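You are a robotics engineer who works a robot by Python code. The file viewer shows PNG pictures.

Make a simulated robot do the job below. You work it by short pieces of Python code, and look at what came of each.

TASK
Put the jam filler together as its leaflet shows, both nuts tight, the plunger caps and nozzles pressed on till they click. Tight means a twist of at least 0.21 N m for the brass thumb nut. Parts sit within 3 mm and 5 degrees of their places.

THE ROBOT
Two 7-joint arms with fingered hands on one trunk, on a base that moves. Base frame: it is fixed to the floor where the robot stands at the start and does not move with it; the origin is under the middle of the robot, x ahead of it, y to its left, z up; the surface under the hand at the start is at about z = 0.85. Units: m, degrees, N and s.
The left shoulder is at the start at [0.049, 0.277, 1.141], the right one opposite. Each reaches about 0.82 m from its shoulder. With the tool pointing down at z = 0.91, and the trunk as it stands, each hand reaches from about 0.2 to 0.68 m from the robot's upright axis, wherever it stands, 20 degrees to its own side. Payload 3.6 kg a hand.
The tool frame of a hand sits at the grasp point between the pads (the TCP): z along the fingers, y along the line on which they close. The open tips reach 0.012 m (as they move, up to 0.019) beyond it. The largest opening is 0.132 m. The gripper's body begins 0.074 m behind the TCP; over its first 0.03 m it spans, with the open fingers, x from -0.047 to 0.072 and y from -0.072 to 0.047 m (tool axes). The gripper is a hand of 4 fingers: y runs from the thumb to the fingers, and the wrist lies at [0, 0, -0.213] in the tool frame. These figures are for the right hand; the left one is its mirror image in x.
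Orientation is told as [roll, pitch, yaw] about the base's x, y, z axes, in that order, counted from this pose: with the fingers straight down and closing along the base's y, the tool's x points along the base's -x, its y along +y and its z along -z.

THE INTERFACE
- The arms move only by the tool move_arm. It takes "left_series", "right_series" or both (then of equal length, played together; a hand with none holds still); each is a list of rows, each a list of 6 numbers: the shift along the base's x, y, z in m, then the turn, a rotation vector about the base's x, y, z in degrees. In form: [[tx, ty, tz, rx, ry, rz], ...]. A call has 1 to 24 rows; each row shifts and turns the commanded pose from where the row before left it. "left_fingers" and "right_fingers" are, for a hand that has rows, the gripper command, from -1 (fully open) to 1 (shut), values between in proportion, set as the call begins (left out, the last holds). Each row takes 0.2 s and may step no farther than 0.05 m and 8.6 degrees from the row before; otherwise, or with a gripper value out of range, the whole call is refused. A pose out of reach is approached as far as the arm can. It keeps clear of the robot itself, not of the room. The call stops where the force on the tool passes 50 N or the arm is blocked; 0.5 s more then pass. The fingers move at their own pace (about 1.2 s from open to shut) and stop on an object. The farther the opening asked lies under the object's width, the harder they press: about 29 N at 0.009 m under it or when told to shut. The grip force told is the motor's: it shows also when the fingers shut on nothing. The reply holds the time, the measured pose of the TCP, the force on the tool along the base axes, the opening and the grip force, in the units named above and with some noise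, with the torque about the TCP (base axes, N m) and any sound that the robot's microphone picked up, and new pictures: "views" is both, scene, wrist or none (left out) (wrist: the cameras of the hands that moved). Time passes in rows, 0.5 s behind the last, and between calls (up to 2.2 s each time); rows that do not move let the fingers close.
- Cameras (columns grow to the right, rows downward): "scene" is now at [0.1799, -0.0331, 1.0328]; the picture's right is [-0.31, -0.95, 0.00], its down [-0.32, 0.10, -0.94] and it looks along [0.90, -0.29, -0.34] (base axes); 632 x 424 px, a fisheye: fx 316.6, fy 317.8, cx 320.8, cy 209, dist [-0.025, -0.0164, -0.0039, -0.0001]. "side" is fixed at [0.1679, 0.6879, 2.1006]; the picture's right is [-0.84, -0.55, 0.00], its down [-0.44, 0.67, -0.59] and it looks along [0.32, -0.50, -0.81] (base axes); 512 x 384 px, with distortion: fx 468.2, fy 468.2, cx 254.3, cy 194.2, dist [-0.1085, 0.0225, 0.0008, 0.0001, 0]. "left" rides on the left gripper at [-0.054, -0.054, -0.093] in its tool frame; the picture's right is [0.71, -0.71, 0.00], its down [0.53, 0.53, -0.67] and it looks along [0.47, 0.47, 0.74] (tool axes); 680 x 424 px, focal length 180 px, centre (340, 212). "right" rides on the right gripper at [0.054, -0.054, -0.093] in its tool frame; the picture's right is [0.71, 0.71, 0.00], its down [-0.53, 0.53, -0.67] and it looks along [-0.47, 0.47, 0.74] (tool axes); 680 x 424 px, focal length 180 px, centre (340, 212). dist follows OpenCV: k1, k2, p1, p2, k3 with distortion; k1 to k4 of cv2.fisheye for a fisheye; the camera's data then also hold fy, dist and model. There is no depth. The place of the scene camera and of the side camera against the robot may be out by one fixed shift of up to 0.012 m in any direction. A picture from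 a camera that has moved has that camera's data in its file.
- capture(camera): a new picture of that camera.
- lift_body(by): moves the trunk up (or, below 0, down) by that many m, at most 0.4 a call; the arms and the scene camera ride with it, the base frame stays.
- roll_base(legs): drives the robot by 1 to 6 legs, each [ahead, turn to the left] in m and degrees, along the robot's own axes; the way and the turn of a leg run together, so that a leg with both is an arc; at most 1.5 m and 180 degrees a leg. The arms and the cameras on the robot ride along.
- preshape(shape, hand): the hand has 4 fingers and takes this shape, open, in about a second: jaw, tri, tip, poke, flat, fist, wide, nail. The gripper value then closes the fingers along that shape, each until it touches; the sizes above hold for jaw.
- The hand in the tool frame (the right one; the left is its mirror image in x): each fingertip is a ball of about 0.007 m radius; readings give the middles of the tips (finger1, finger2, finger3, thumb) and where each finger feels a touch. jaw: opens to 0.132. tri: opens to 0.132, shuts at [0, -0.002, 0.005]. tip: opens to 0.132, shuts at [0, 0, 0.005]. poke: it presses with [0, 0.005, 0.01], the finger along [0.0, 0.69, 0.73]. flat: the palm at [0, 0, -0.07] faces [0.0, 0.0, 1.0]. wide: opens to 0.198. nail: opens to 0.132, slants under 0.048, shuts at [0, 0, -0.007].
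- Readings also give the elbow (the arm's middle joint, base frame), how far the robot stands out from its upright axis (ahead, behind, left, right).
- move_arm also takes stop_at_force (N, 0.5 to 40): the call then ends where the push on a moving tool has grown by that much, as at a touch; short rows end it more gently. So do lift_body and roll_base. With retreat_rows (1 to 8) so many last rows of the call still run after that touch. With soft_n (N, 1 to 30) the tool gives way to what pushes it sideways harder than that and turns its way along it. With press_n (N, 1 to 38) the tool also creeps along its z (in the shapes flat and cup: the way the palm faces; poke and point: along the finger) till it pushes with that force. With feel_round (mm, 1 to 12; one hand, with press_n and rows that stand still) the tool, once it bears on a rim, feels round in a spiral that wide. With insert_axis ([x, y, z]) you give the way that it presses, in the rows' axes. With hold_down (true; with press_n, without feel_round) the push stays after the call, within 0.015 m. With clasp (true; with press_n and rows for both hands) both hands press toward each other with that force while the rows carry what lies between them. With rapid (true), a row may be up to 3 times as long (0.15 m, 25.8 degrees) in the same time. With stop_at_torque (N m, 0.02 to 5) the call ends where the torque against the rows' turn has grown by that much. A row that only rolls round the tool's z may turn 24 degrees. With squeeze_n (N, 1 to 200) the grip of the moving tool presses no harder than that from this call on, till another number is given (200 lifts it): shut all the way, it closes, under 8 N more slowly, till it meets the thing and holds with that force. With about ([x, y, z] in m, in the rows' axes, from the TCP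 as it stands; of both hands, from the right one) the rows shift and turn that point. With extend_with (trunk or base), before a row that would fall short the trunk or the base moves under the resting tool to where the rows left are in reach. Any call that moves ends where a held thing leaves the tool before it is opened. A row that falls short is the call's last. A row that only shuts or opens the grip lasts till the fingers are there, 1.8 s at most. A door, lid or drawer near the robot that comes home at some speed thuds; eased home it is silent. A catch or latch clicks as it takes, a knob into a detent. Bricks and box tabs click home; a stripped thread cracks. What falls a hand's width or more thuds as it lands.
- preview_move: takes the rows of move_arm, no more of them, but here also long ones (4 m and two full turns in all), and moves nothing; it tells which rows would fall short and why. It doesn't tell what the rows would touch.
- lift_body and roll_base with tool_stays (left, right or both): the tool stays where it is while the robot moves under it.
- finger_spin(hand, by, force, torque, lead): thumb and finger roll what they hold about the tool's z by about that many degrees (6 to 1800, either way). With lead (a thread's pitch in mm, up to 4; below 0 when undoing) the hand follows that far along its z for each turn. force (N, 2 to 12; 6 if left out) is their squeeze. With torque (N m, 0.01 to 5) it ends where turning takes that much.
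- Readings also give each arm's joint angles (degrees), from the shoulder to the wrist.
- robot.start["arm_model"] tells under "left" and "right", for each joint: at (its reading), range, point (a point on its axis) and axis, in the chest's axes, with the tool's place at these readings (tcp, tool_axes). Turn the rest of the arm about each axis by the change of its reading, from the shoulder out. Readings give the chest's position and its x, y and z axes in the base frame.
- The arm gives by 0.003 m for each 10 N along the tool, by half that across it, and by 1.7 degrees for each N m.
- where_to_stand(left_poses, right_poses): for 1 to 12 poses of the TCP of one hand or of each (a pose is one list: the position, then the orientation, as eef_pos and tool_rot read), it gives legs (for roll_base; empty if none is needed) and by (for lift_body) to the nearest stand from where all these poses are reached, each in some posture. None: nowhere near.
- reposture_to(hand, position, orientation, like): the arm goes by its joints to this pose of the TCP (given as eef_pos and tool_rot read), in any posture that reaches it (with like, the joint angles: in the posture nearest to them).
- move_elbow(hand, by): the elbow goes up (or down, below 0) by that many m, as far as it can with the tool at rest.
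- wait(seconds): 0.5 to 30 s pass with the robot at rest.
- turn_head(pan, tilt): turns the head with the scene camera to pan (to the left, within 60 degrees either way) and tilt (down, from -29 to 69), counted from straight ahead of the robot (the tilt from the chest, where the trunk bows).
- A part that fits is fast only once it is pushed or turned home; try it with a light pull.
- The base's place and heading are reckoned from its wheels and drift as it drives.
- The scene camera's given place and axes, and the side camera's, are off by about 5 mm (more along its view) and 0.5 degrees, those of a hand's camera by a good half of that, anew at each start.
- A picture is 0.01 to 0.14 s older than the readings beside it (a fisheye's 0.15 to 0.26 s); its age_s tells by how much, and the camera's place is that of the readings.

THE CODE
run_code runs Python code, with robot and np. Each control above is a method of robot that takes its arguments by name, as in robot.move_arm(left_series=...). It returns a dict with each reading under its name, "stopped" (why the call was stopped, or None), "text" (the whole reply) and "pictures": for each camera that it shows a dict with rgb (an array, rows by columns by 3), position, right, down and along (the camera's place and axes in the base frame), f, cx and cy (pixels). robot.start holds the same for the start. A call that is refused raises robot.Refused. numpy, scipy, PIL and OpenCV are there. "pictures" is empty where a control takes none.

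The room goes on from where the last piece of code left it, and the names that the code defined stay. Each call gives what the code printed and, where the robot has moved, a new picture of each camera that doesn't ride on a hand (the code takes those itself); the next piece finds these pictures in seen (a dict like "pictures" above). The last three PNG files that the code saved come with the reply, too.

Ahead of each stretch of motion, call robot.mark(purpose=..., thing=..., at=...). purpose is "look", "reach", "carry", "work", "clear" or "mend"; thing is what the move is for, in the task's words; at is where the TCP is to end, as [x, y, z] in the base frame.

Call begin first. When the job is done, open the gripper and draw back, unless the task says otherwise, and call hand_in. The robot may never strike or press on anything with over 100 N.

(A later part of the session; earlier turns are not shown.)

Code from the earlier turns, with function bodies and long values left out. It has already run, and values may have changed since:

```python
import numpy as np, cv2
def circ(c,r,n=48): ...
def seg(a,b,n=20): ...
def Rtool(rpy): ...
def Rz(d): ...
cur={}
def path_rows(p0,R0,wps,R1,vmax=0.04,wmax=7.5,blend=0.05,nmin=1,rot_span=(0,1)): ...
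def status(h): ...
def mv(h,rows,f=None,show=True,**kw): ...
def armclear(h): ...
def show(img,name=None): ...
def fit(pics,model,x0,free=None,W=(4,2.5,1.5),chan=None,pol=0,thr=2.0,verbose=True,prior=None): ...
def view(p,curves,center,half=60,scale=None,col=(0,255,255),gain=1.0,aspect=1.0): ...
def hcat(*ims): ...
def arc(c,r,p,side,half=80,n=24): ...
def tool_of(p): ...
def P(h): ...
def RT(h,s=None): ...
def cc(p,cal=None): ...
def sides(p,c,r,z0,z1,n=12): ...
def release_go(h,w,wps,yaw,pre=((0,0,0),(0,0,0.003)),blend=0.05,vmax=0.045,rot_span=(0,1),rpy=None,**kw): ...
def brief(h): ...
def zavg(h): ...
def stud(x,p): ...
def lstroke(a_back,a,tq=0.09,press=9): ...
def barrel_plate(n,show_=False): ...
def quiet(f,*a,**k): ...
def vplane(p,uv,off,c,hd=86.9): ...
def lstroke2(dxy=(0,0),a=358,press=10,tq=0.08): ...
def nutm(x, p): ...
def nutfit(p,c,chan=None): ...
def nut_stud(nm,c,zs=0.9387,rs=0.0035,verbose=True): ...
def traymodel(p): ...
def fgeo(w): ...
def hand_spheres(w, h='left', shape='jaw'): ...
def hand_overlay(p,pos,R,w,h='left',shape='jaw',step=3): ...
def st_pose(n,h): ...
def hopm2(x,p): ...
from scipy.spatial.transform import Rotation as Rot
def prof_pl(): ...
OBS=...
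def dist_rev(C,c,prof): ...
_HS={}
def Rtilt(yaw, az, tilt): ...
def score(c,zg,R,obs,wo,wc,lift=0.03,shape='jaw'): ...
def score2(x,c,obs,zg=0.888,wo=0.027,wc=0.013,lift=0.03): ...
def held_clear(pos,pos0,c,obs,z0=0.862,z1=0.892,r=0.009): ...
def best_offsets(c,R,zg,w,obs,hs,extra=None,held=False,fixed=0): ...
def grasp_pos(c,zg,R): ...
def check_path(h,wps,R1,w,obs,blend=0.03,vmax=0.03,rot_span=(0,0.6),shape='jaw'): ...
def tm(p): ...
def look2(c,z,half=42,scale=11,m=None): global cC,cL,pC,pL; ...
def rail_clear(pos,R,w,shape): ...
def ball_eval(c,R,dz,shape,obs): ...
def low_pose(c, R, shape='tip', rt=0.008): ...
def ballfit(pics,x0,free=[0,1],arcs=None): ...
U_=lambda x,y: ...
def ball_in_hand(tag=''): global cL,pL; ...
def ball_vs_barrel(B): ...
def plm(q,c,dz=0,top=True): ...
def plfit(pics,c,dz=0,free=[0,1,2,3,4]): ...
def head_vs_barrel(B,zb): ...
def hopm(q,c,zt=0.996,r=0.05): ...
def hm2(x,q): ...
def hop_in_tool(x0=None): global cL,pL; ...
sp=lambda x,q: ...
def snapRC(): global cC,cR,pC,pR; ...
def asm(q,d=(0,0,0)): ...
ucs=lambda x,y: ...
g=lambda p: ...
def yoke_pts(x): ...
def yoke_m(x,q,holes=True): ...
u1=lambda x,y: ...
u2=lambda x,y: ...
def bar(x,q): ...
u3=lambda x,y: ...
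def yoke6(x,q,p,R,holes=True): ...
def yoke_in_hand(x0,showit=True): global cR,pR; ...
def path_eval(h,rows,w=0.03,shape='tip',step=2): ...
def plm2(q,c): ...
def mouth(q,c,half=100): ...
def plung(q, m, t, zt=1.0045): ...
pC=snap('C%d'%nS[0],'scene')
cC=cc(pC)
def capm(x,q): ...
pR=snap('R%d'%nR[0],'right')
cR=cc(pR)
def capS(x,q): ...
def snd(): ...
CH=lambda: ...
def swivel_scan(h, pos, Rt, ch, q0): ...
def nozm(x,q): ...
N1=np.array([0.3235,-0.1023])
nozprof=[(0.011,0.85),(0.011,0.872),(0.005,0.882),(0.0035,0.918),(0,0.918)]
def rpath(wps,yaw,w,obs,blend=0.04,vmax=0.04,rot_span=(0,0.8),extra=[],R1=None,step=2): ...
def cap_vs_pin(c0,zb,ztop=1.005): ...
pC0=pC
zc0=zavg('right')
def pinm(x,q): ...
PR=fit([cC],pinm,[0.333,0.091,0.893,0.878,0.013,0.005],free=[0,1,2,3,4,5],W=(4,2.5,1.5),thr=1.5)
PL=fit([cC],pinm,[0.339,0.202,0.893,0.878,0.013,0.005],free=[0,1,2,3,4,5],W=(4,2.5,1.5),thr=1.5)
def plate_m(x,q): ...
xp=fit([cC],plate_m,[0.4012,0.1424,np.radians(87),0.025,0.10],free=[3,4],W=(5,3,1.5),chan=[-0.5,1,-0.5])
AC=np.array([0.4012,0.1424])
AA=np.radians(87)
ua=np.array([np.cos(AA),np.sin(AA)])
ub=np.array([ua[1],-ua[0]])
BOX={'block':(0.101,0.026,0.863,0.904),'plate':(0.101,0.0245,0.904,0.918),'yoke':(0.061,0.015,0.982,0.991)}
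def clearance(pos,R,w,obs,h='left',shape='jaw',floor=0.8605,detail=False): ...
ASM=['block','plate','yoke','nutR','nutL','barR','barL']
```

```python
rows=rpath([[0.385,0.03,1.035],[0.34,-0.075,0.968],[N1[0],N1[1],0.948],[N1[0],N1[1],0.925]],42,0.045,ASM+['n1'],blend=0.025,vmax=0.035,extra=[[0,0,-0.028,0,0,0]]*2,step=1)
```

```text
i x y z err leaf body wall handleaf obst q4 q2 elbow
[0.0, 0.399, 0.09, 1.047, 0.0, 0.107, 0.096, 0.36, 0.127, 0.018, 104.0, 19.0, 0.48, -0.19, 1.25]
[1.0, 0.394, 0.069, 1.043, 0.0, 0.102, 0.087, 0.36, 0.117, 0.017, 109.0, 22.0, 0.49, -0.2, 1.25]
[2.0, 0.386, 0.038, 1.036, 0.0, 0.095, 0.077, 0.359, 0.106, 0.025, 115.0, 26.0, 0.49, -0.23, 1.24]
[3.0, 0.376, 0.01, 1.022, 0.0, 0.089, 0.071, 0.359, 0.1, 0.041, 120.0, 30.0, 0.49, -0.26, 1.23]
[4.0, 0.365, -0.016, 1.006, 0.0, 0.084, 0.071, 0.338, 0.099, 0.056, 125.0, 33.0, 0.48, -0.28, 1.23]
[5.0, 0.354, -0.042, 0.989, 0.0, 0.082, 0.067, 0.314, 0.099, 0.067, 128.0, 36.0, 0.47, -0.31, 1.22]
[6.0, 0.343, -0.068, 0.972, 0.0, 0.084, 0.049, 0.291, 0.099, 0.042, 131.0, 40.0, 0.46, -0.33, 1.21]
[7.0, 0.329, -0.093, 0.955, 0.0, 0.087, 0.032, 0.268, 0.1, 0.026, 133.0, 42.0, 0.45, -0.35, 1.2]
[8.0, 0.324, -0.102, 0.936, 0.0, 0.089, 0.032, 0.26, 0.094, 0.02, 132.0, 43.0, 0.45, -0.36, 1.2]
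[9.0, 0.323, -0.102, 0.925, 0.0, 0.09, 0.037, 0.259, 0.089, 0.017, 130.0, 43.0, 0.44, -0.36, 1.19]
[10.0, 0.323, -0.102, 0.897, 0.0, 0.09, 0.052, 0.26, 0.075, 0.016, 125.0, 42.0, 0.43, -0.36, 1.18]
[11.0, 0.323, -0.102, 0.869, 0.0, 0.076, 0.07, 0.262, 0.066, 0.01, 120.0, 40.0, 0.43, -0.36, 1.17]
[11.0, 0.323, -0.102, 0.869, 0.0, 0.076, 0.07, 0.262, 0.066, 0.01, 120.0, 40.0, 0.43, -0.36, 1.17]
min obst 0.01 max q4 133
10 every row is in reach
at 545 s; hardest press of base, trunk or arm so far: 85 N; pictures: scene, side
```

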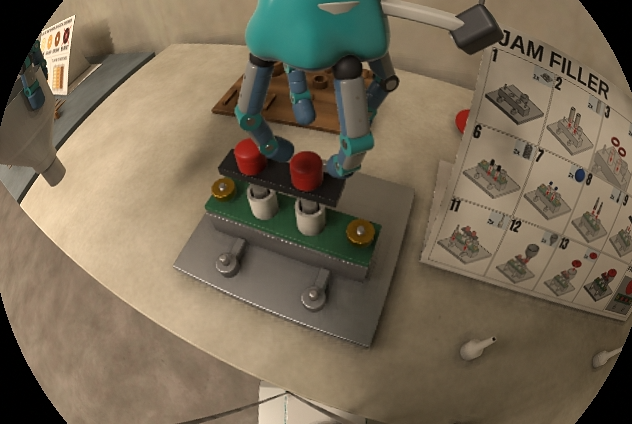

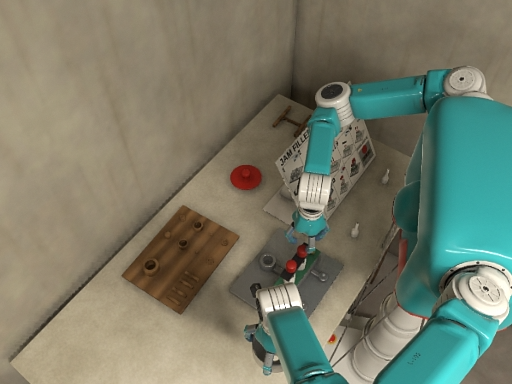

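```python
robot.mark(purpose='reach',thing='first nozzle',at=[N1[0],N1[1],0.869])
mv('right',rows+[[0,0,-0.018,0,0,0]],show=False); brief('right'); print(armclear('right'))
snapRC()
def nozm(x,q):
    c=x[:2]; z0=x[2]; r0=0.0107; d=np.array(q['position'])[:2]-c; d/=np.linalg.norm(d); n=np.array([-d[1],d[0],0]); C=lambda z:np.r_[c,z0+z]
    return [arc(C(0),r0,q,1,85,20)]+sides(q,c,r0,z0+0.002,z0+0.019,6)+[seg(C(0.036)+s*n*0.0044,C(0.060)+s*n*0.0032,10) for s in (1,-1)]
xr=fit([cR],nozm,[*N1,0.85],free=[0,1],W=(4,2.5,1.5),thr=1.5); xs=fit([cC],nozm,[*N1,0.85],free=[0,1],W=(4,2.5,1.5),thr=1.5)
p,R=tool_of(pR); print(p,cur['right_eef_pos'],xr[:2]-p[:2])
show(hcat(view(cR,nozm(xr,cR),[*N1,0.885],half=60,scale=7,gain=1.5),view(cC,nozm(xs,cC),[*N1,0.88],half=42,scale=10,gain=1.5)))
```

```text
t 547.5 stop None pos [0.3225, -0.1034, 0.9061] rot [-0.3, -0.1, 42.3] F [0.2, -0.7, -0.5] M [-0.01, 0.01, 0.01] w 0.0453 elbow [0.4355, -0.36, 1.1859] q7 -14.3 touch None None
[0.091 0.044 0.261]
fit [ 0.3248 -0.1033  0.85  ] n 52 mad 0.35
fit [ 0.3196 -0.1021  0.85  ] n 50 mad 0.57
[ 0.3235 -0.1023  0.9045] [0.3225, -0.1034, 0.9061] [ 0.0014 -0.0009]
view origin 274 124 scale 7
view origin 436 303 scale 10
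at 548 s; hardest press of base, trunk or arm so far: 85 N; pictures: scene, side, v221.png
```

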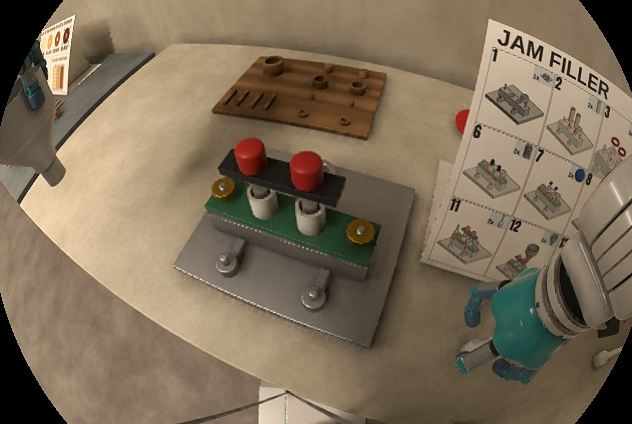

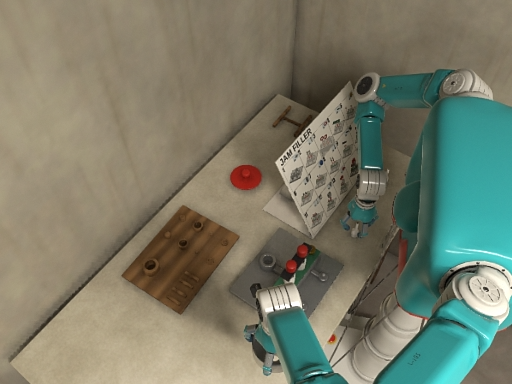

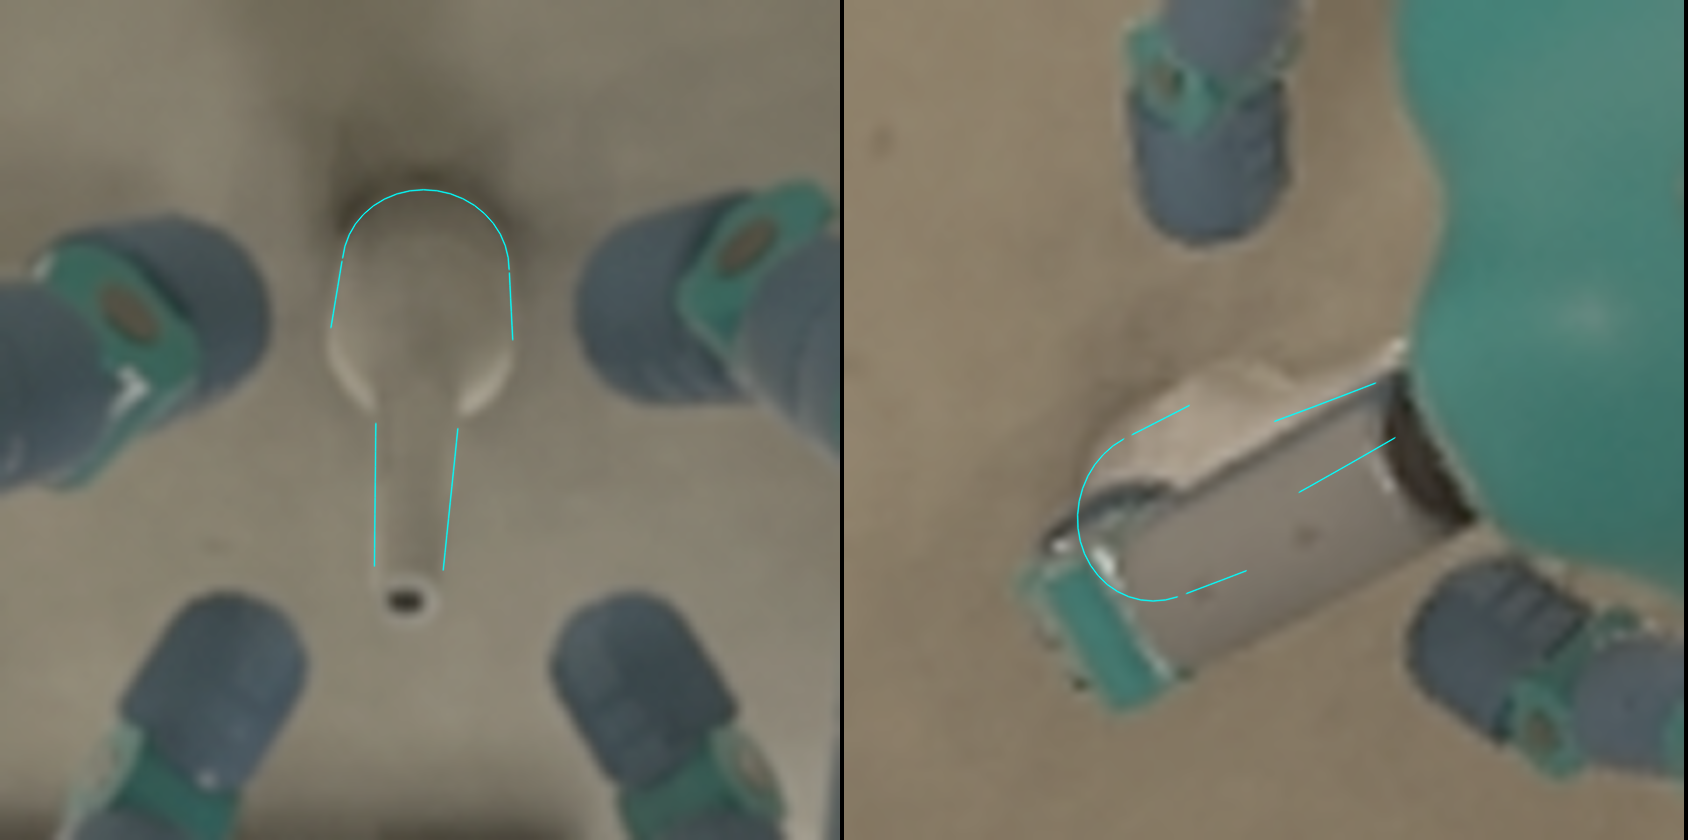

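```python
mv('right',[[0.001,-0.0007,-0.016],[0.0003,-0.0003,-0.014],[0,0,-0.0065]],show=False)
mv('right',[[0,0,0]]*4,f=1.0,show=False,squeeze_n=20); brief('right'); print(cur['right_fingertips'],cur['right_grip_force'])
zgN=zavg('right'); print(zgN)
def tcen(h='right'):
    t=np.array(cur[h+'_touch'],float); return np.array([(t[0,0]+t[2,0])/2,(t[1,1]+t[3,1])/2,0])
print(tcen())
snapRC(); show(view(cR,[],P('right')+[0,0,0.015],half=75,scale=6,gain=1.5))
```

```text
t 551.1 stop None pos [0.3231, -0.1027, 0.8698] rot [-0.3, -0.1, 42.3] F [0.9, -0.3, 0.7] M [0.02, 0.02, -0.02] w 0.0203 elbow [0.4286, -0.3588, 1.1734] q7 -16.4 touch [[0.0124, -0.0014, 0.0034], [0.0006, 0.0083, 0.0044], [-0.0104, -0.0011, 0.0038], [0.0004, -0.0128, 0.0042]] None
[[0.0149, 0.0011, 0.0049], [-0.0001, 0.0125, 0.0039], [-0.0128, -0.0005, 0.0036], [0.0003, -0.0163, 0.0037]] 20.0
0.8697783895708753
[ 0.001  -0.0023  0.    ]
view origin 258 140 scale 6
at 551 s; hardest press of base, trunk or arm so far: 85 N; pictures: scene, side, v222.png
```

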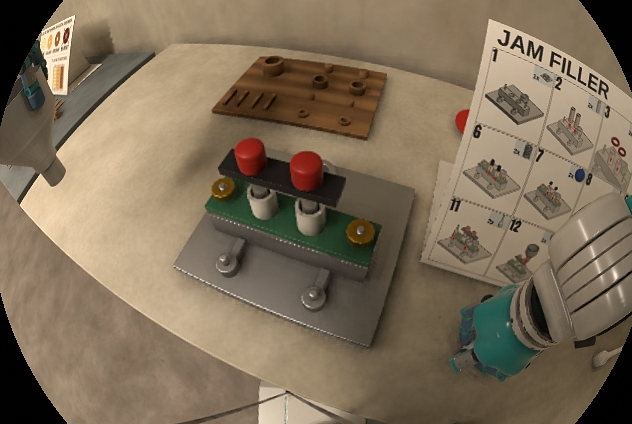

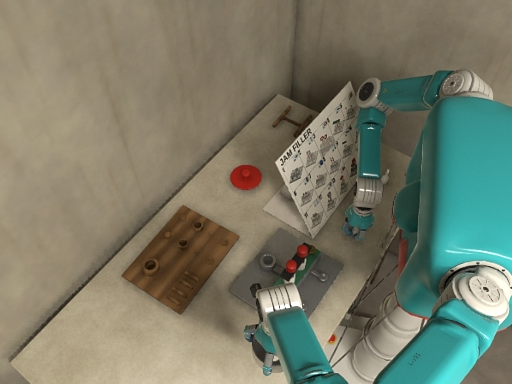

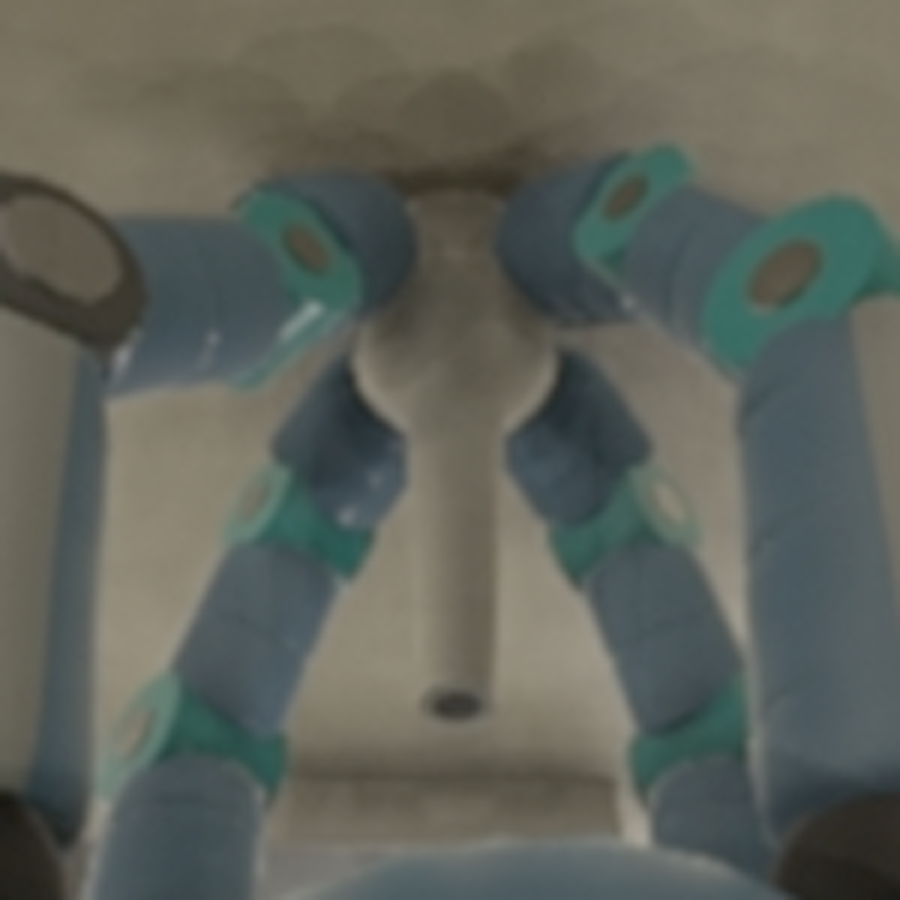

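```python
R1=Rtool([0,0,42]); off=R1@tcen(); tgt=np.r_[PL[:2],0.934]-off; print(tgt); p0=P('right')
rows=rpath([[p0[0],p0[1]+0.003,0.915],[0.32,0.0,0.94],[0.322,0.17,0.945],tgt],42,0.021,ASM+['pR','pL'],blend=0.03,vmax=0.04,extra=[[0,0,-0.018,0,0,0]]*2,step=1)
```

```text
[0.3392 0.2039 0.934 ]
i x y z err leaf body wall handleaf obst q4 q2 elbow
[0.0, 0.325, -0.102, 0.883, 0.0, 0.081, 0.062, 0.263, 0.074, 0.062, 123.0, 41.0, 0.43, -0.36, 1.18]
[1.0, 0.325, -0.094, 0.907, 0.0, 0.089, 0.049, 0.269, 0.085, 0.081, 126.0, 40.0, 0.44, -0.35, 1.18]
[2.0, 0.323, -0.061, 0.925, 0.0, 0.083, 0.048, 0.301, 0.097, 0.077, 125.0, 35.0, 0.45, -0.32, 1.18]
[3.0, 0.321, -0.024, 0.934, 0.0, 0.081, 0.052, 0.339, 0.107, 0.049, 121.0, 29.0, 0.45, -0.28, 1.18]
[4.0, 0.32, 0.015, 0.94, 0.0, 0.083, 0.06, 0.357, 0.115, 0.033, 115.0, 22.0, 0.45, -0.24, 1.17]
[5.0, 0.321, 0.053, 0.942, 0.0, 0.09, 0.062, 0.358, 0.126, 0.022, 108.0, 16.0, 0.44, -0.21, 1.17]
[6.0, 0.321, 0.092, 0.943, 0.0, 0.1, 0.07, 0.358, 0.144, 0.023, 100.0, 10.0, 0.43, -0.17, 1.18]
[7.0, 0.322, 0.131, 0.944, 0.0, 0.114, 0.077, 0.358, 0.169, 0.023, 91.0, 4.0, 0.42, -0.14, 1.18]
[8.0, 0.325, 0.169, 0.943, 0.0, 0.133, 0.082, 0.359, 0.196, 0.022, 80.0, -3.0, 0.41, -0.11, 1.19]
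[9.0, 0.334, 0.193, 0.938, 0.0, 0.147, 0.085, 0.359, 0.204, 0.015, 71.0, -7.0, 0.39, -0.09, 1.19]
[10.0, 0.339, 0.204, 0.934, 0.0, 0.154, 0.084, 0.359, 0.206, 0.011, 66.0, -9.0, 0.39, -0.08, 1.2]
[11.0, 0.339, 0.204, 0.916, 0.0, 0.157, 0.082, 0.359, 0.199, 0.009, 63.0, -10.0, 0.38, -0.08, 1.19]
[12.0, 0.339, 0.204, 0.898, 0.0, 0.161, 0.076, 0.359, 0.192, 0.001, 59.0, -11.0, 0.37, -0.07, 1.19]
[12.0, 0.339, 0.204, 0.898, 0.0, 0.161, 0.076, 0.359, 0.192, 0.001, 59.0, -11.0, 0.37, -0.07, 1.19]
min obst 0.001 max q4 126
11 right hand would fall short: row 11, 12, 13 (row 11: the arm would meet the robot's body; short by 0.003 m and 0.0 degrees; the last pose is in reach with the trunk moved by -0.05 m; with extend_with the robot looks for a place from which the rows are in reach)
at 551 s; hardest press of base, trunk or arm so far: 85 N; pictures: scene, side
```

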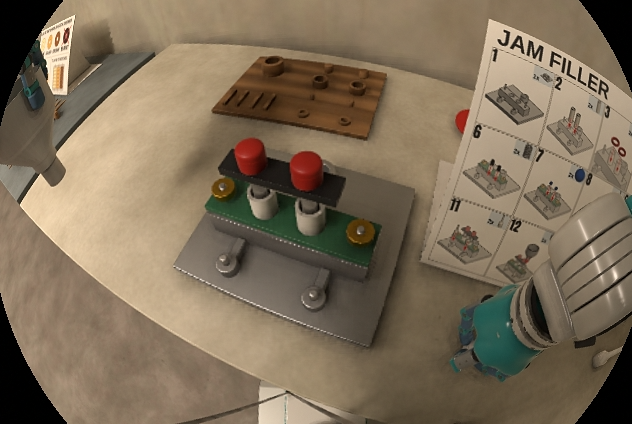

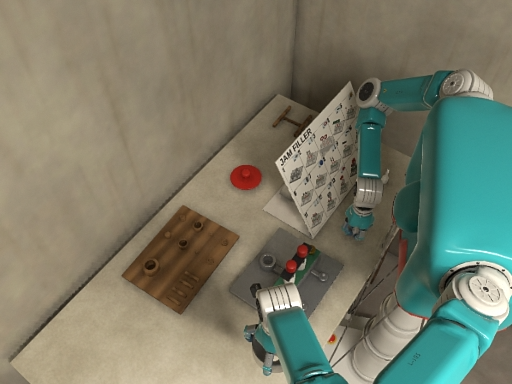

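```python
def as_if(stand,pos,yaw):
    x,y,h=cur['robot x, y, heading']; loc=Rz(stand[2]).T@(np.array(pos)-[stand[0],stand[1],0]); return Rz(h)@loc+[x,y,0],yaw-stand[2]+h
def prev_if(h,stand,poses):
    p=P(h); R=RT(h); rows=[]
    for pos,yaw in poses:
        q,yw=as_if(stand,pos,yaw); R1=Rtool([0,0,yw]); rows.append(list(q-p)+list(np.degrees(Rot.from_matrix(R1@R.T).as_rotvec()))); p,R=q,R1
    print(h,stand,robot.preview_move(**{h+'_series':rows})['text'].split('\n')[0])
here=tuple(cur['robot x, y, heading'])
for st in (here,(0.127,0.004,36.3),(0.127,0.0,32),(0.12,0.0,28)):
    prev_if('left',st,[([0.489,0.134,1.13],42),([0.489,0.134,1.03],42),([0.489,0.134,0.985],42)])
    prev_if('right',st,[([0.325,-0.1,0.93],42),([0.33,0.0,0.97],42),([0.325,0.09,0.985],42),([0.33,0.17,0.98],42),([0.339,0.204,0.934],42),([0.339,0.204,0.895],42)])
prev_if('right',here,[([0.325,-0.1,0.92],42),([0.325,0.0,0.94],42),([0.333,0.093,0.934],42),([0.333,0.093,0.895],42),([0.328,0.093,0.97],42)])
```

```text
left (0.0804, -0.0074, 18.2) every row is in reach
right (0.0804, -0.0074, 18.2) right hand would fall short: row 6 (row 6: the arm would meet the robot's body; short by 0.039 m and 0.0 degrees; the last pose is in reach with the trunk moved by -0.1 m; with extend_with the robot looks for a place from which the rows are in reach)
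left (0.127, 0.004, 36.3) every row is in reach
right (0.127, 0.004, 36.3) right hand would fall short: row 2, 3, 4, 5 (row 2: the arm would meet the robot's body; short by 0.101 m and 0.0 degrees; another posture of the arm reaches the last pose; with extend_with the robot looks for a place from which the rows are in reach)
left (0.127, 0.0, 32) every row is in reach
right (0.127, 0.0, 32) right hand would fall short: row 2, 3, 4 (row 2: the arm would meet the robot's body; short by 0.1 m and 0.0 degrees; another posture of the arm reaches the last pose; with extend_with the robot looks for a place from which the rows are in reach)
left (0.12, 0.0, 28) every row is in reach
right (0.12, 0.0, 28) every row is in reach
right (0.0804, -0.0074, 18.2) every row is in reach
at 551 s; hardest press of base, trunk or arm so far: 85 N; pictures: scene, side
```

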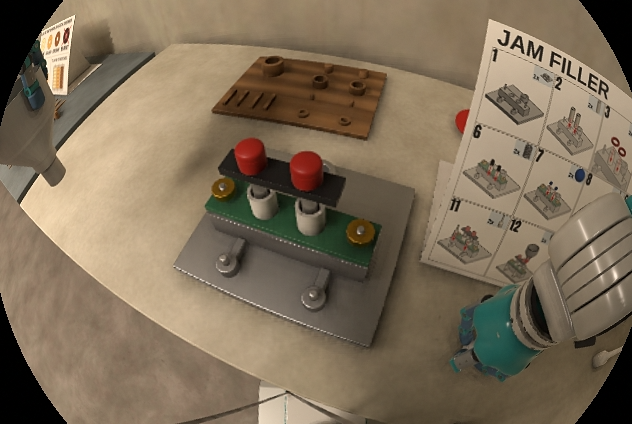

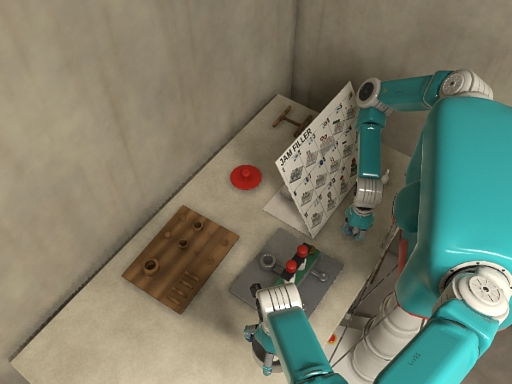

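```python
tgt=np.r_[PR[:2],0.934]-off; print(tgt); p0=P('right')
robot.mark(purpose='carry',thing='first nozzle',at=[tgt[0],tgt[1],0.899])
rows=path_rows(p0,RT('right'),[[p0[0],p0[1]+0.003,0.915],[0.324,0.0,0.94],[0.328,0.075,0.94],tgt],R1,0.036,8.2,0.025)
mv('right',rows,show=False); brief('right'); print(armclear('right'),tcen())
snapRC()
show(hcat(view(cR,[],[*PR[:2],0.905],half=50,scale=9,gain=1.2),view(cC,[],[*PR[:2],0.90],half=50,scale=9,gain=1.5)))
```

```text
[0.3333 0.0932 0.934 ]
t 553.4 stop None pos [0.3331, 0.0904, 0.9341] rot [0.1, -0.2, 41.8] F [-0.1, -0.1, -0.3] M [-0.01, -0.02, -0.02] w 0.0202 elbow [0.4323, -0.1802, 1.1748] q7 -16.5 touch [[0.0128, -0.0009, 0.0041], [0.0005, 0.0092, 0.0045], [-0.0097, -0.0012, 0.0038], [0.0015, -0.0128, 0.0037]] None
[0.098 0.082 0.358] [ 0.0016 -0.0018  0.    ]
view origin 283 128 scale 9
view origin 262 240 scale 9
at 553 s; hardest press of base, trunk or arm so far: 85 N; pictures: scene, side, v223.png
```

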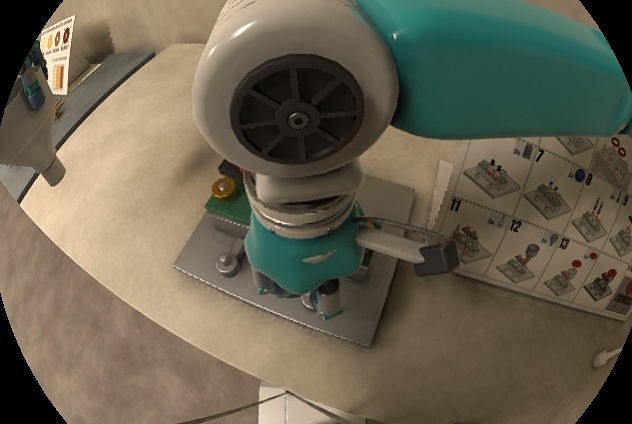

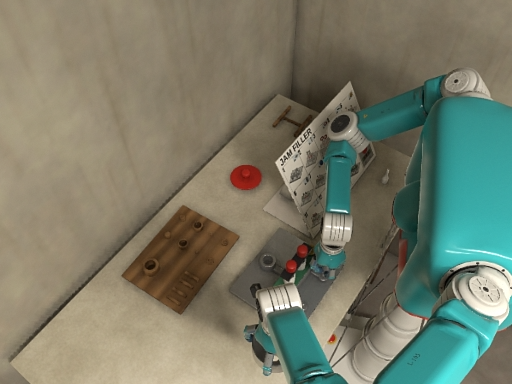

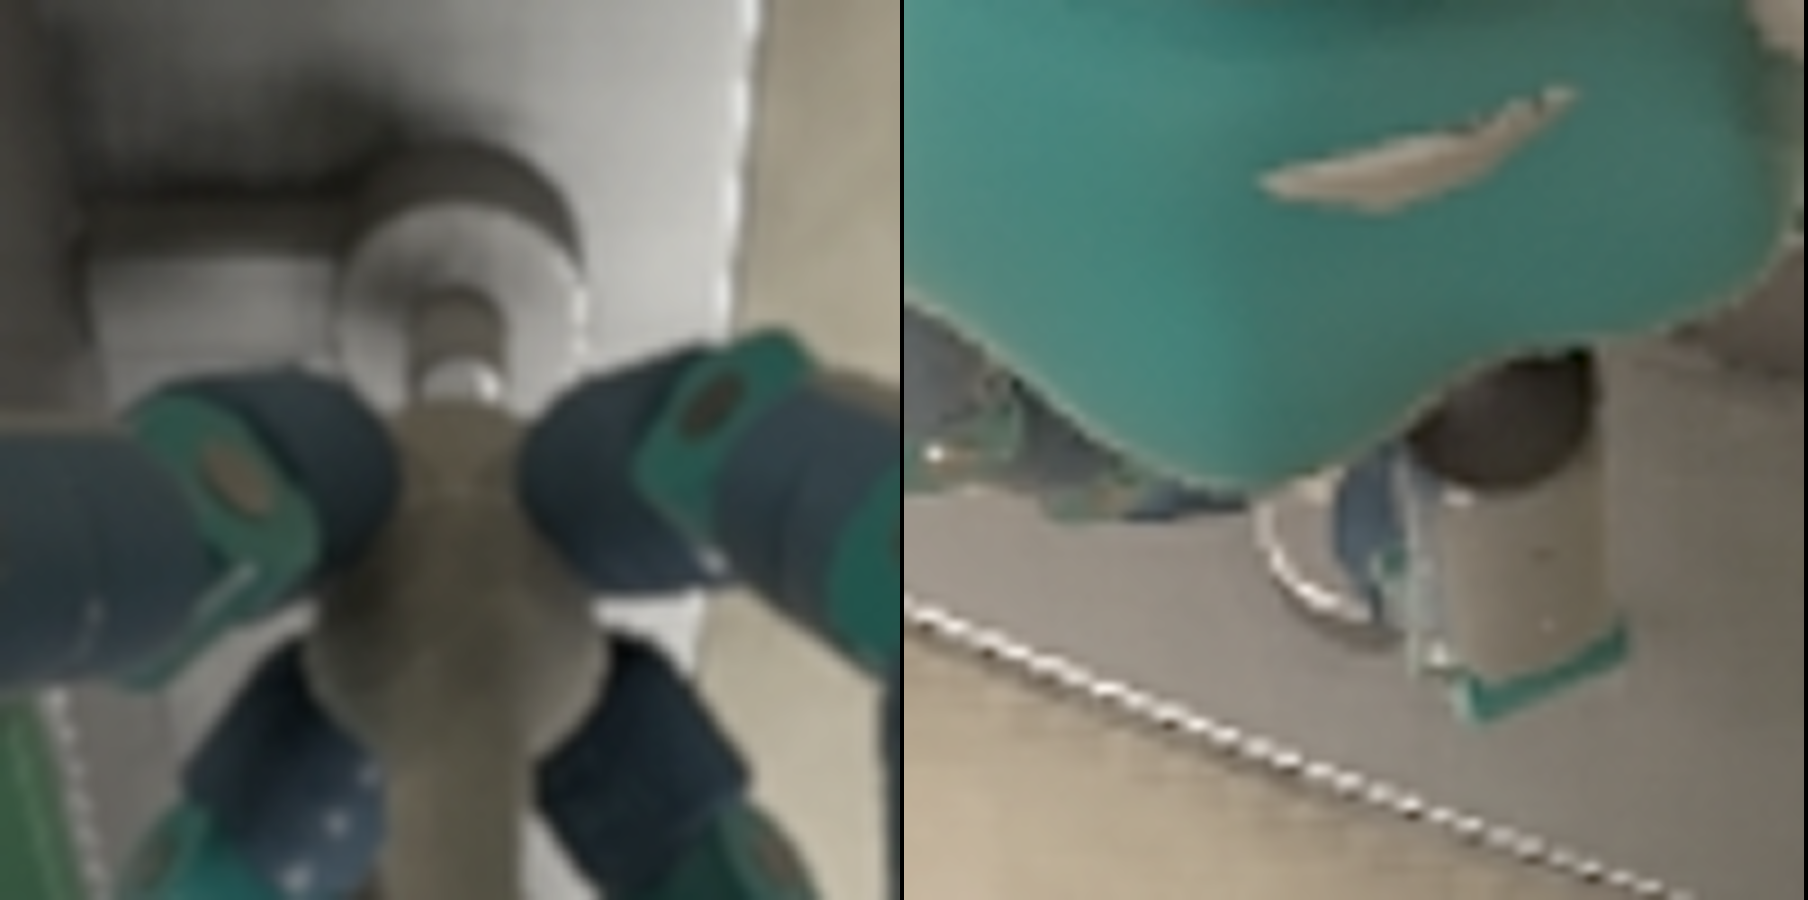

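```python
def noz_vs_pin(c0):
    p,R=tool_of(pR); zb=p[2]-(zgN-0.85); ct=p+R@tcen()
    bm=lambda x,q:[arc([x[0],x[1],x[2]],x[3],q,1,100,36),arc([x[0],x[1],0.864],0.013,q,1,70,20),arc([x[0],x[1],x[2]],0.0046,q,1,70,10)]+sides(q,x[:2],0.0046,0.881,0.890,5)
    b=fit([cR],bm,[c0[0],c0[1],0.879,0.013],free=[0,1,2,3],W=(4,2.5,1.5),thr=1.5)
    b2=fit([cR],bm,[b[0],b[1],0.879,0.013],free=[0,1],W=(2.5,1.5),thr=1.5)
    nm=lambda x,q:[arc([x[0],x[1],zb],0.0107,q,1,25,8),arc([x[0],x[1],zb+0.021],0.0107,q,-1,100,40)[:14],arc([x[0],x[1],zb+0.021],0.0107,q,-1,100,40)[-14:]]
    n=fit([cR],nm,ct[:2],W=(3,2,1.2),thr=1.5)
    print('tool',p,'by touch',ct[:2],'nozzle',n,'pin',b2[:2],'pin-nozzle',b2[:2]-n,'pin-touch',b2[:2]-ct[:2],'bottom',zb)
    show(view(cR,bm(b2,cR)+nm(n,cR)+[circ([n[0],n[1],zb+0.067],0.003,16)],[*c0[:2],0.925],half=75,scale=7,gain=1.3)); return b2[:2]-n,b2[:2]-ct[:2],zb
d1,d2,zb=noz_vs_pin(PR)
```

```text
fit [0.335  0.0917 0.8787 0.0125] n 76 mad 0.21
fit [0.3349 0.092  0.879  0.013 ] n 76 mad 0.28
fit [0.3338 0.091 ] n 36 mad 0.2
tool [0.333  0.0908 0.9333] by touch [0.333  0.0885] nozzle [0.3338 0.091 ] pin [0.3349 0.092 ] pin-nozzle [0.0011 0.0009] pin-touch [0.0019 0.0035] bottom 0.9135531155868909
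view origin 258 118 scale 7
at 553 s; hardest press of base, trunk or arm so far: 85 N; pictures: v224.png
```

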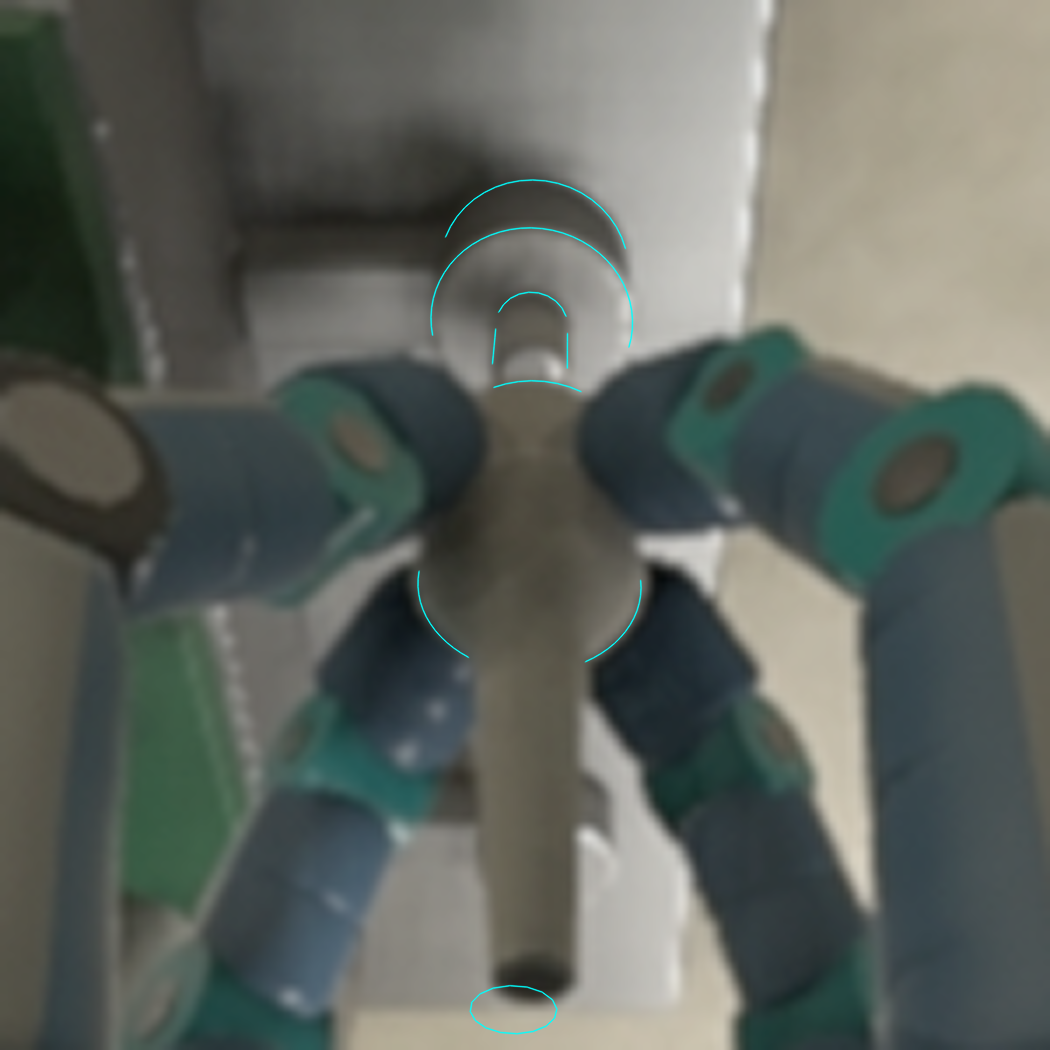

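```python
import inspect
snapRC(); status('right'); status('left')
d1,d2,zb=noz_vs_pin(PR)
```

```text
t=553.4 stopped=None right pos=[0.3331, 0.0904, 0.9341] rot=[0.1, -0.2, 41.8] F=[-0.1, -0.1, -0.3] M=[-0.01, -0.02, -0.02] w=0.0202 grip=19.8 elbow=[0.4323, -0.1802, 1.1748] q=[52.4, 10.8, -82.2, 98.7, 51.3, -88.2, -16.5]
    right_fingertips: [[0.0149, 0.0011, 0.0049], [-0.0001, 0.0125, 0.0039], [-0.0128, -0.0005, 0.0036], [0.0003, -0.0163, 0.0037]]
    right_touch: [[0.0128, -0.0009, 0.0041], [0.0005, 0.0092, 0.0045], [-0.0097, -0.0012, 0.0038], [0.0015, -0.0128, 0.0037]]
    right joints allow a turn about the tool's z of: [170.0, -170.0]
    hardest press of base, trunk or arm so far: 85 N
    stops so far: 3
t=553.4 stopped=None left pos=[0.3101, 0.4063, 1.1245] rot=[-0.1, 0.0, 14.6] F=[-0.3, 0.2, -2.5] M=[0.01, 0.01, 0.03] w=0.0931 grip=14.3 elbow=[0.1034, 0.5578, 1.4764] q=[98.1, 81.7, -111.4, 128.7, -87.7, 61.5, -32.3]
    left_fingertips: [[-0.052, 0.0001, 0.0053], [-0.0003, 0.0508, 0.0047], [0.0537, 0.0, 0.0052], [0.0003, -0.0551, 0.0058]]
    left_touch: [[-0.0491, 0.0001, 0.0054], [0.0, 0.0486, 0.0046], [0.0513, 0.0003, 0.0046], [0.0002, -0.0491, 0.0052]]
    right joints allow a turn about the tool's z of: [170.0, -170.0]
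    hardest press of base, trunk or arm so far: 85 N
    stops so far: 3
fit [0.335  0.0917 0.8787 0.0125] n 76 mad 0.23
fit [0.3349 0.092  0.879  0.013 ] n 76 mad 0.11
fit [0.3338 0.0911] n 36 mad 0.19
tool [0.333  0.0908 0.9333] by touch [0.333  0.0885] nozzle [0.3338 0.0911] pin [0.3349 0.092 ] pin-nozzle [0.0011 0.0009] pin-touch [0.0018 0.0035] bottom 0.9135531155868909
view origin 258 118 scale 7
at 553 s; hardest press of base, trunk or arm so far: 85 N; pictures: v225.png
```

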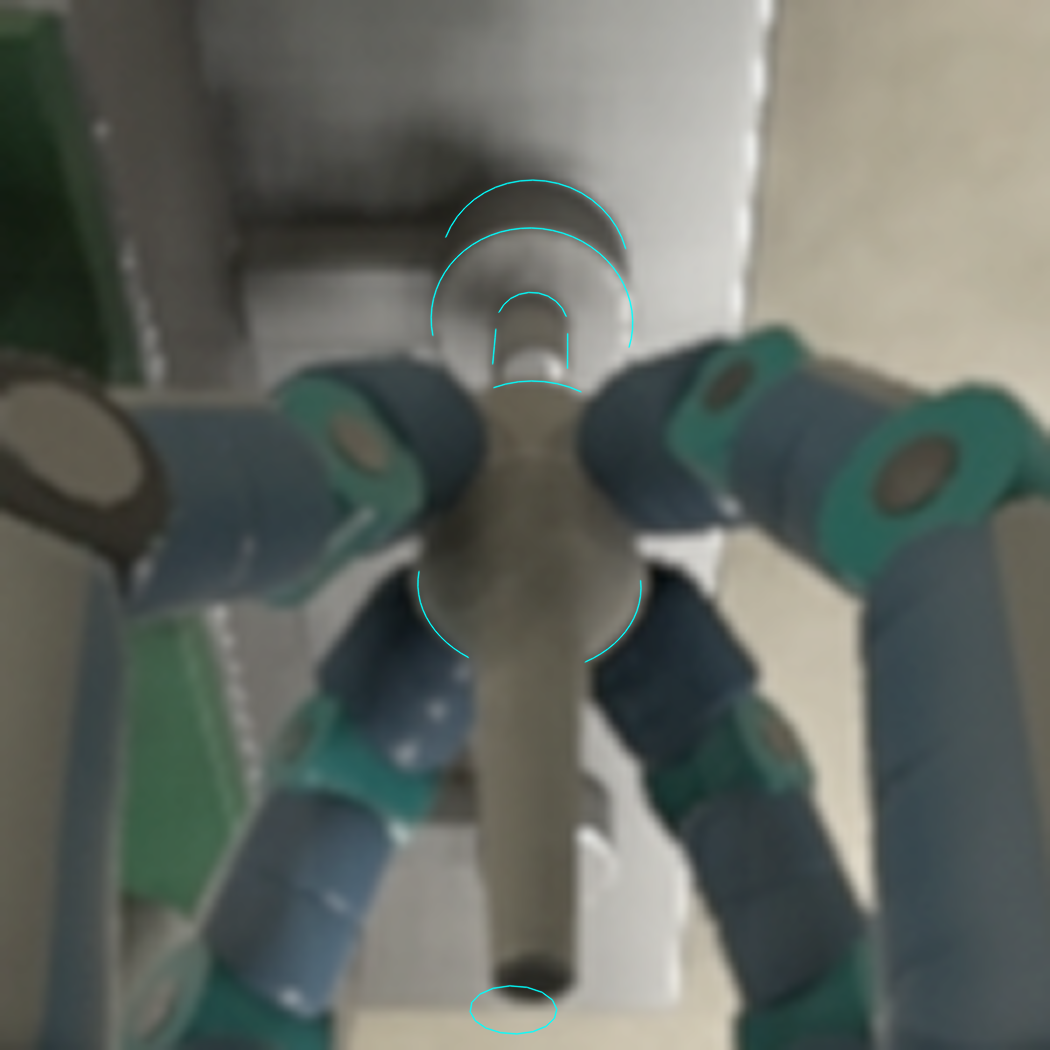

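```python
robot.mark(purpose='carry',thing='first nozzle',at=[0.3345,0.0927,0.899])
rows=[[0.0007,0.001,-0.006],[0.0006,0.0009,-0.006],[0,0,-0.004],[0,0,-0.003]]+[[0,0,-0.002]]*9
mv('right',rows,stop_at_force=6); print(snd(), zavg('right') if False else '')
```

```text
t=555.7 stopped=stopped in row 8 (right hand): the force on the tool changed by as much as was asked; the commanded pose now lies on the row's line, as far along as the tool got right pos=[0.3334, 0.0941, 0.9125] rot=[0.0, -0.1, 41.9] F=[0.7, 0.6, 3.4] M=[-0.02, 0.01, 0.02] w=0.021 grip=19.9 elbow=[0.4294, -0.1772, 1.1688] q=[51.1, 9.7, -83.6, 94.8, 49.8, -85.4, -18.1]
    right_fingertips: [[0.0139, 0.0006, 0.0041], [-0.0001, 0.0125, 0.0039], [-0.0128, -0.0005, 0.0036], [0.0003, -0.0163, 0.0037]]
    right_touch: [[0.0111, -0.001, 0.0038], [0.0001, 0.0092, 0.0042], [-0.0104, -0.0011, 0.004], [0.0007, -0.013, 0.0036]]
    right joints allow a turn about the tool's z of: [170.0, -170.0]
    hardest press of base, trunk or arm so far: 85 N
    stops so far: 3
    stopped in row 8 (right hand): the force on the tool changed by as much as was asked; the commanded pose now lies on the row's line, as far along as the tool got
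[]
at 556 s; hardest press of base, trunk or arm so far: 85 N; pictures: scene, side
```

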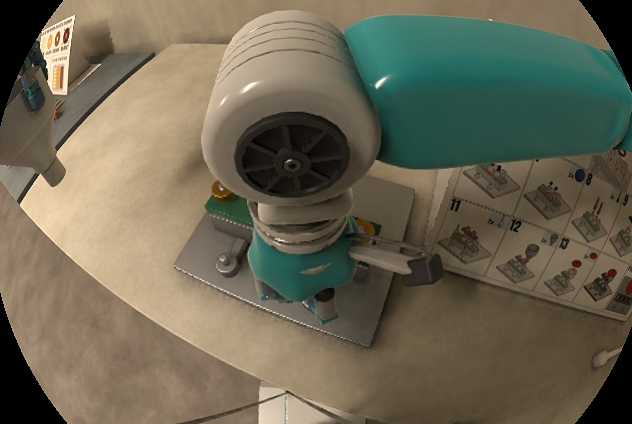

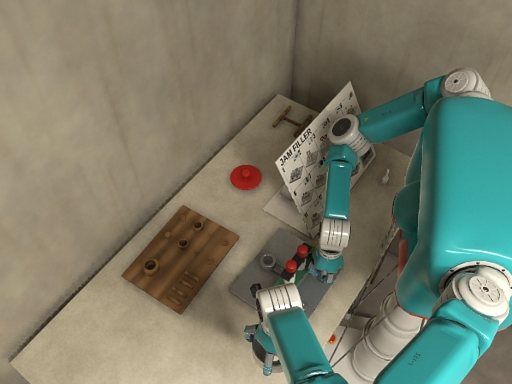

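```python
snapRC(); status('right')
p,R=tool_of(pR); zb=p[2]-(zgN-0.85); ct=p+R@tcen(); print(p,ct,zb)
bm=lambda x,q:[arc([x[0],x[1],0.864],0.013,q,1,60,20)]
nm=lambda x,q:[arc([x[0],x[1],zb],0.0107,q,1,25,8),arc([x[0],x[1],zb+0.021],0.0107,q,-1,100,40)[:14],arc([x[0],x[1],zb+0.021],0.0107,q,-1,100,40)[-14:]]
n=fit([cR],nm,ct[:2],W=(3,2,1.2),thr=1.5)
bm2=lambda x,q:[arc([x[0],x[1],0.879],0.013,q,1,45,20),arc([x[0],x[1],0.864],0.013,q,1,45,20)]
b=fit([cR],bm2,[0.335,0.092],W=(3,2,1.2),thr=1.5)
print(n,b,b-n)
show(view(cR,bm2(b,cR)+nm(n,cR)+[circ([n[0],n[1],zb+0.067],0.003,16)],[*PR[:2],0.905],half=75,scale=7,gain=1.3))
```

```text
t=555.7 stopped=stopped in row 8 (right hand): the force on the tool changed by as much as was asked; the commanded pose now lies on the row's line, as far along as the tool got right pos=[0.3334, 0.0941, 0.9125] rot=[0.0, -0.1, 41.9] F=[0.7, 0.6, 3.4] M=[-0.02, 0.01, 0.02] w=0.021 grip=19.9 elbow=[0.4294, -0.1772, 1.1688] q=[51.1, 9.7, -83.6, 94.8, 49.8, -85.4, -18.1]
    right_fingertips: [[0.0139, 0.0006, 0.0041], [-0.0001, 0.0125, 0.0039], [-0.0128, -0.0005, 0.0036], [0.0003, -0.0163, 0.0037]]
    right_touch: [[0.0111, -0.001, 0.0038], [0.0001, 0.0092, 0.0042], [-0.0104, -0.0011, 0.004], [0.0007, -0.013, 0.0036]]
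    right joints allow a turn about the tool's z of: [170.0, -170.0]
    hardest press of base, trunk or arm so far: 85 N
    stops so far: 3
    stopped in row 8 (right hand): the force on the tool changed by as much as was asked; the commanded pose now lies on the row's line, as far along as the tool got
[0.3337 0.0943 0.9126] [0.3347 0.0927 0.9126] 0.8928180770032588
fit [0.3349 0.095 ] n 35 mad 0.37
fit [0.3347 0.0927] n 40 mad 0.21
[0.3349 0.095 ] [0.3347 0.0927] [-0.0002 -0.0024]
view origin 258 114 scale 7
at 556 s; hardest press of base, trunk or arm so far: 85 N; pictures: v226.png
```

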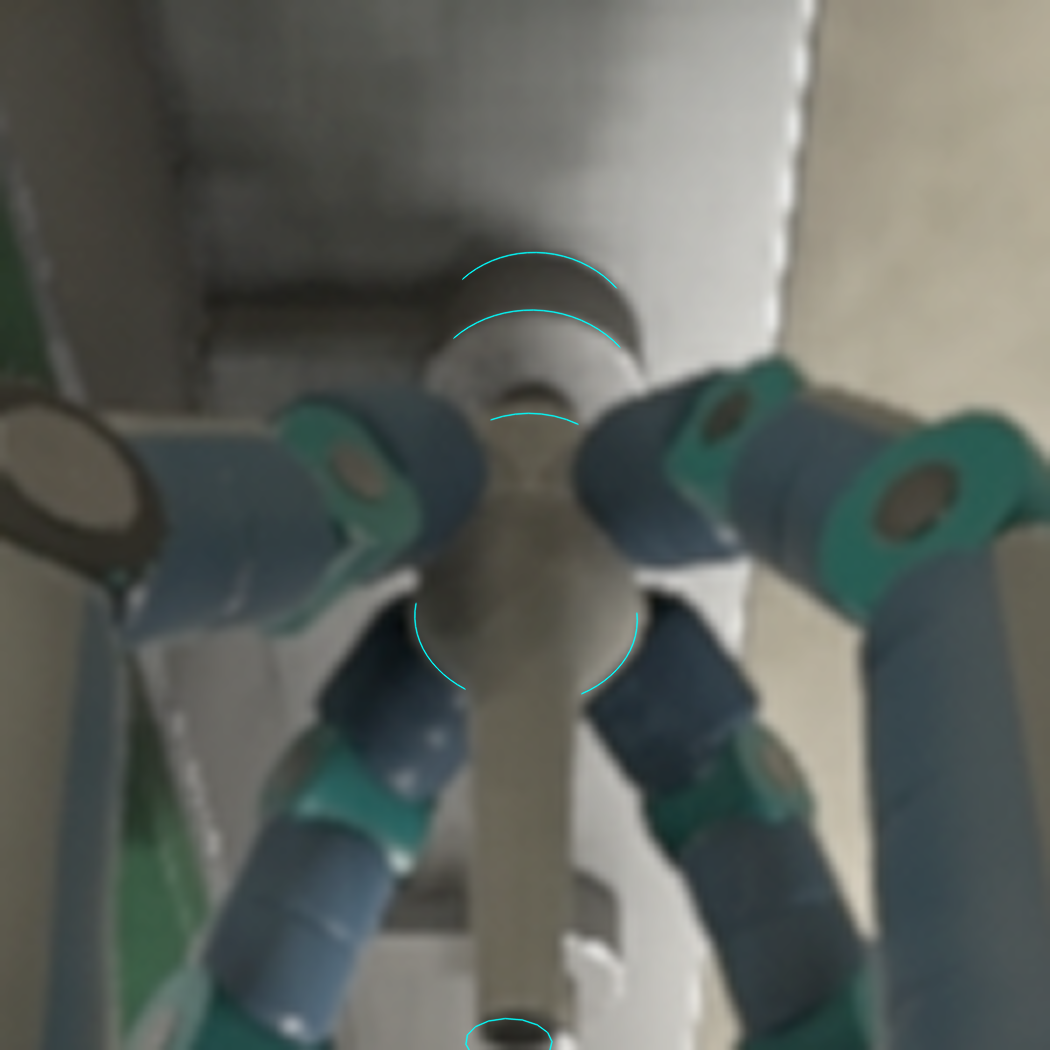

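```python
robot.mark(purpose='work',thing='first nozzle',at=[0.3335,0.092,0.899])
mv('right',[[0,-0.0007,0]]*3+[[0,0,0]]*3,press_n=4); print(snd())
```

```text
t=557.4 stopped=None right pos=[0.3321, 0.0911, 0.9096] rot=[0.2, -0.1, 41.9] F=[-0.7, -0.6, 1.4] M=[0.02, -0.03, 0.0] w=0.021 grip=19.9 elbow=[0.4272, -0.1789, 1.1651] q=[50.7, 10.0, -83.9, 94.9, 49.4, -85.0, -18.1]
    right_mean force: [-0.9, 0.37, 0.87]
    right_fingertips: [[0.0139, 0.0006, 0.0041], [-0.0001, 0.0125, 0.0039], [-0.0128, -0.0005, 0.0036], [0.0003, -0.0163, 0.0037]]
    right_touch: [[0.0116, -0.0016, 0.0047], [0.0, 0.009, 0.0044], [-0.0097, -0.0013, 0.0044], [0.0004, -0.0133, 0.004]]
    right joints allow a turn about the tool's z of: [170.0, -170.0]
    hardest press of base, trunk or arm so far: 85 N
    stops so far: 3
[]
at 557 s; hardest press of base, trunk or arm so far: 85 N; pictures: scene, side
```

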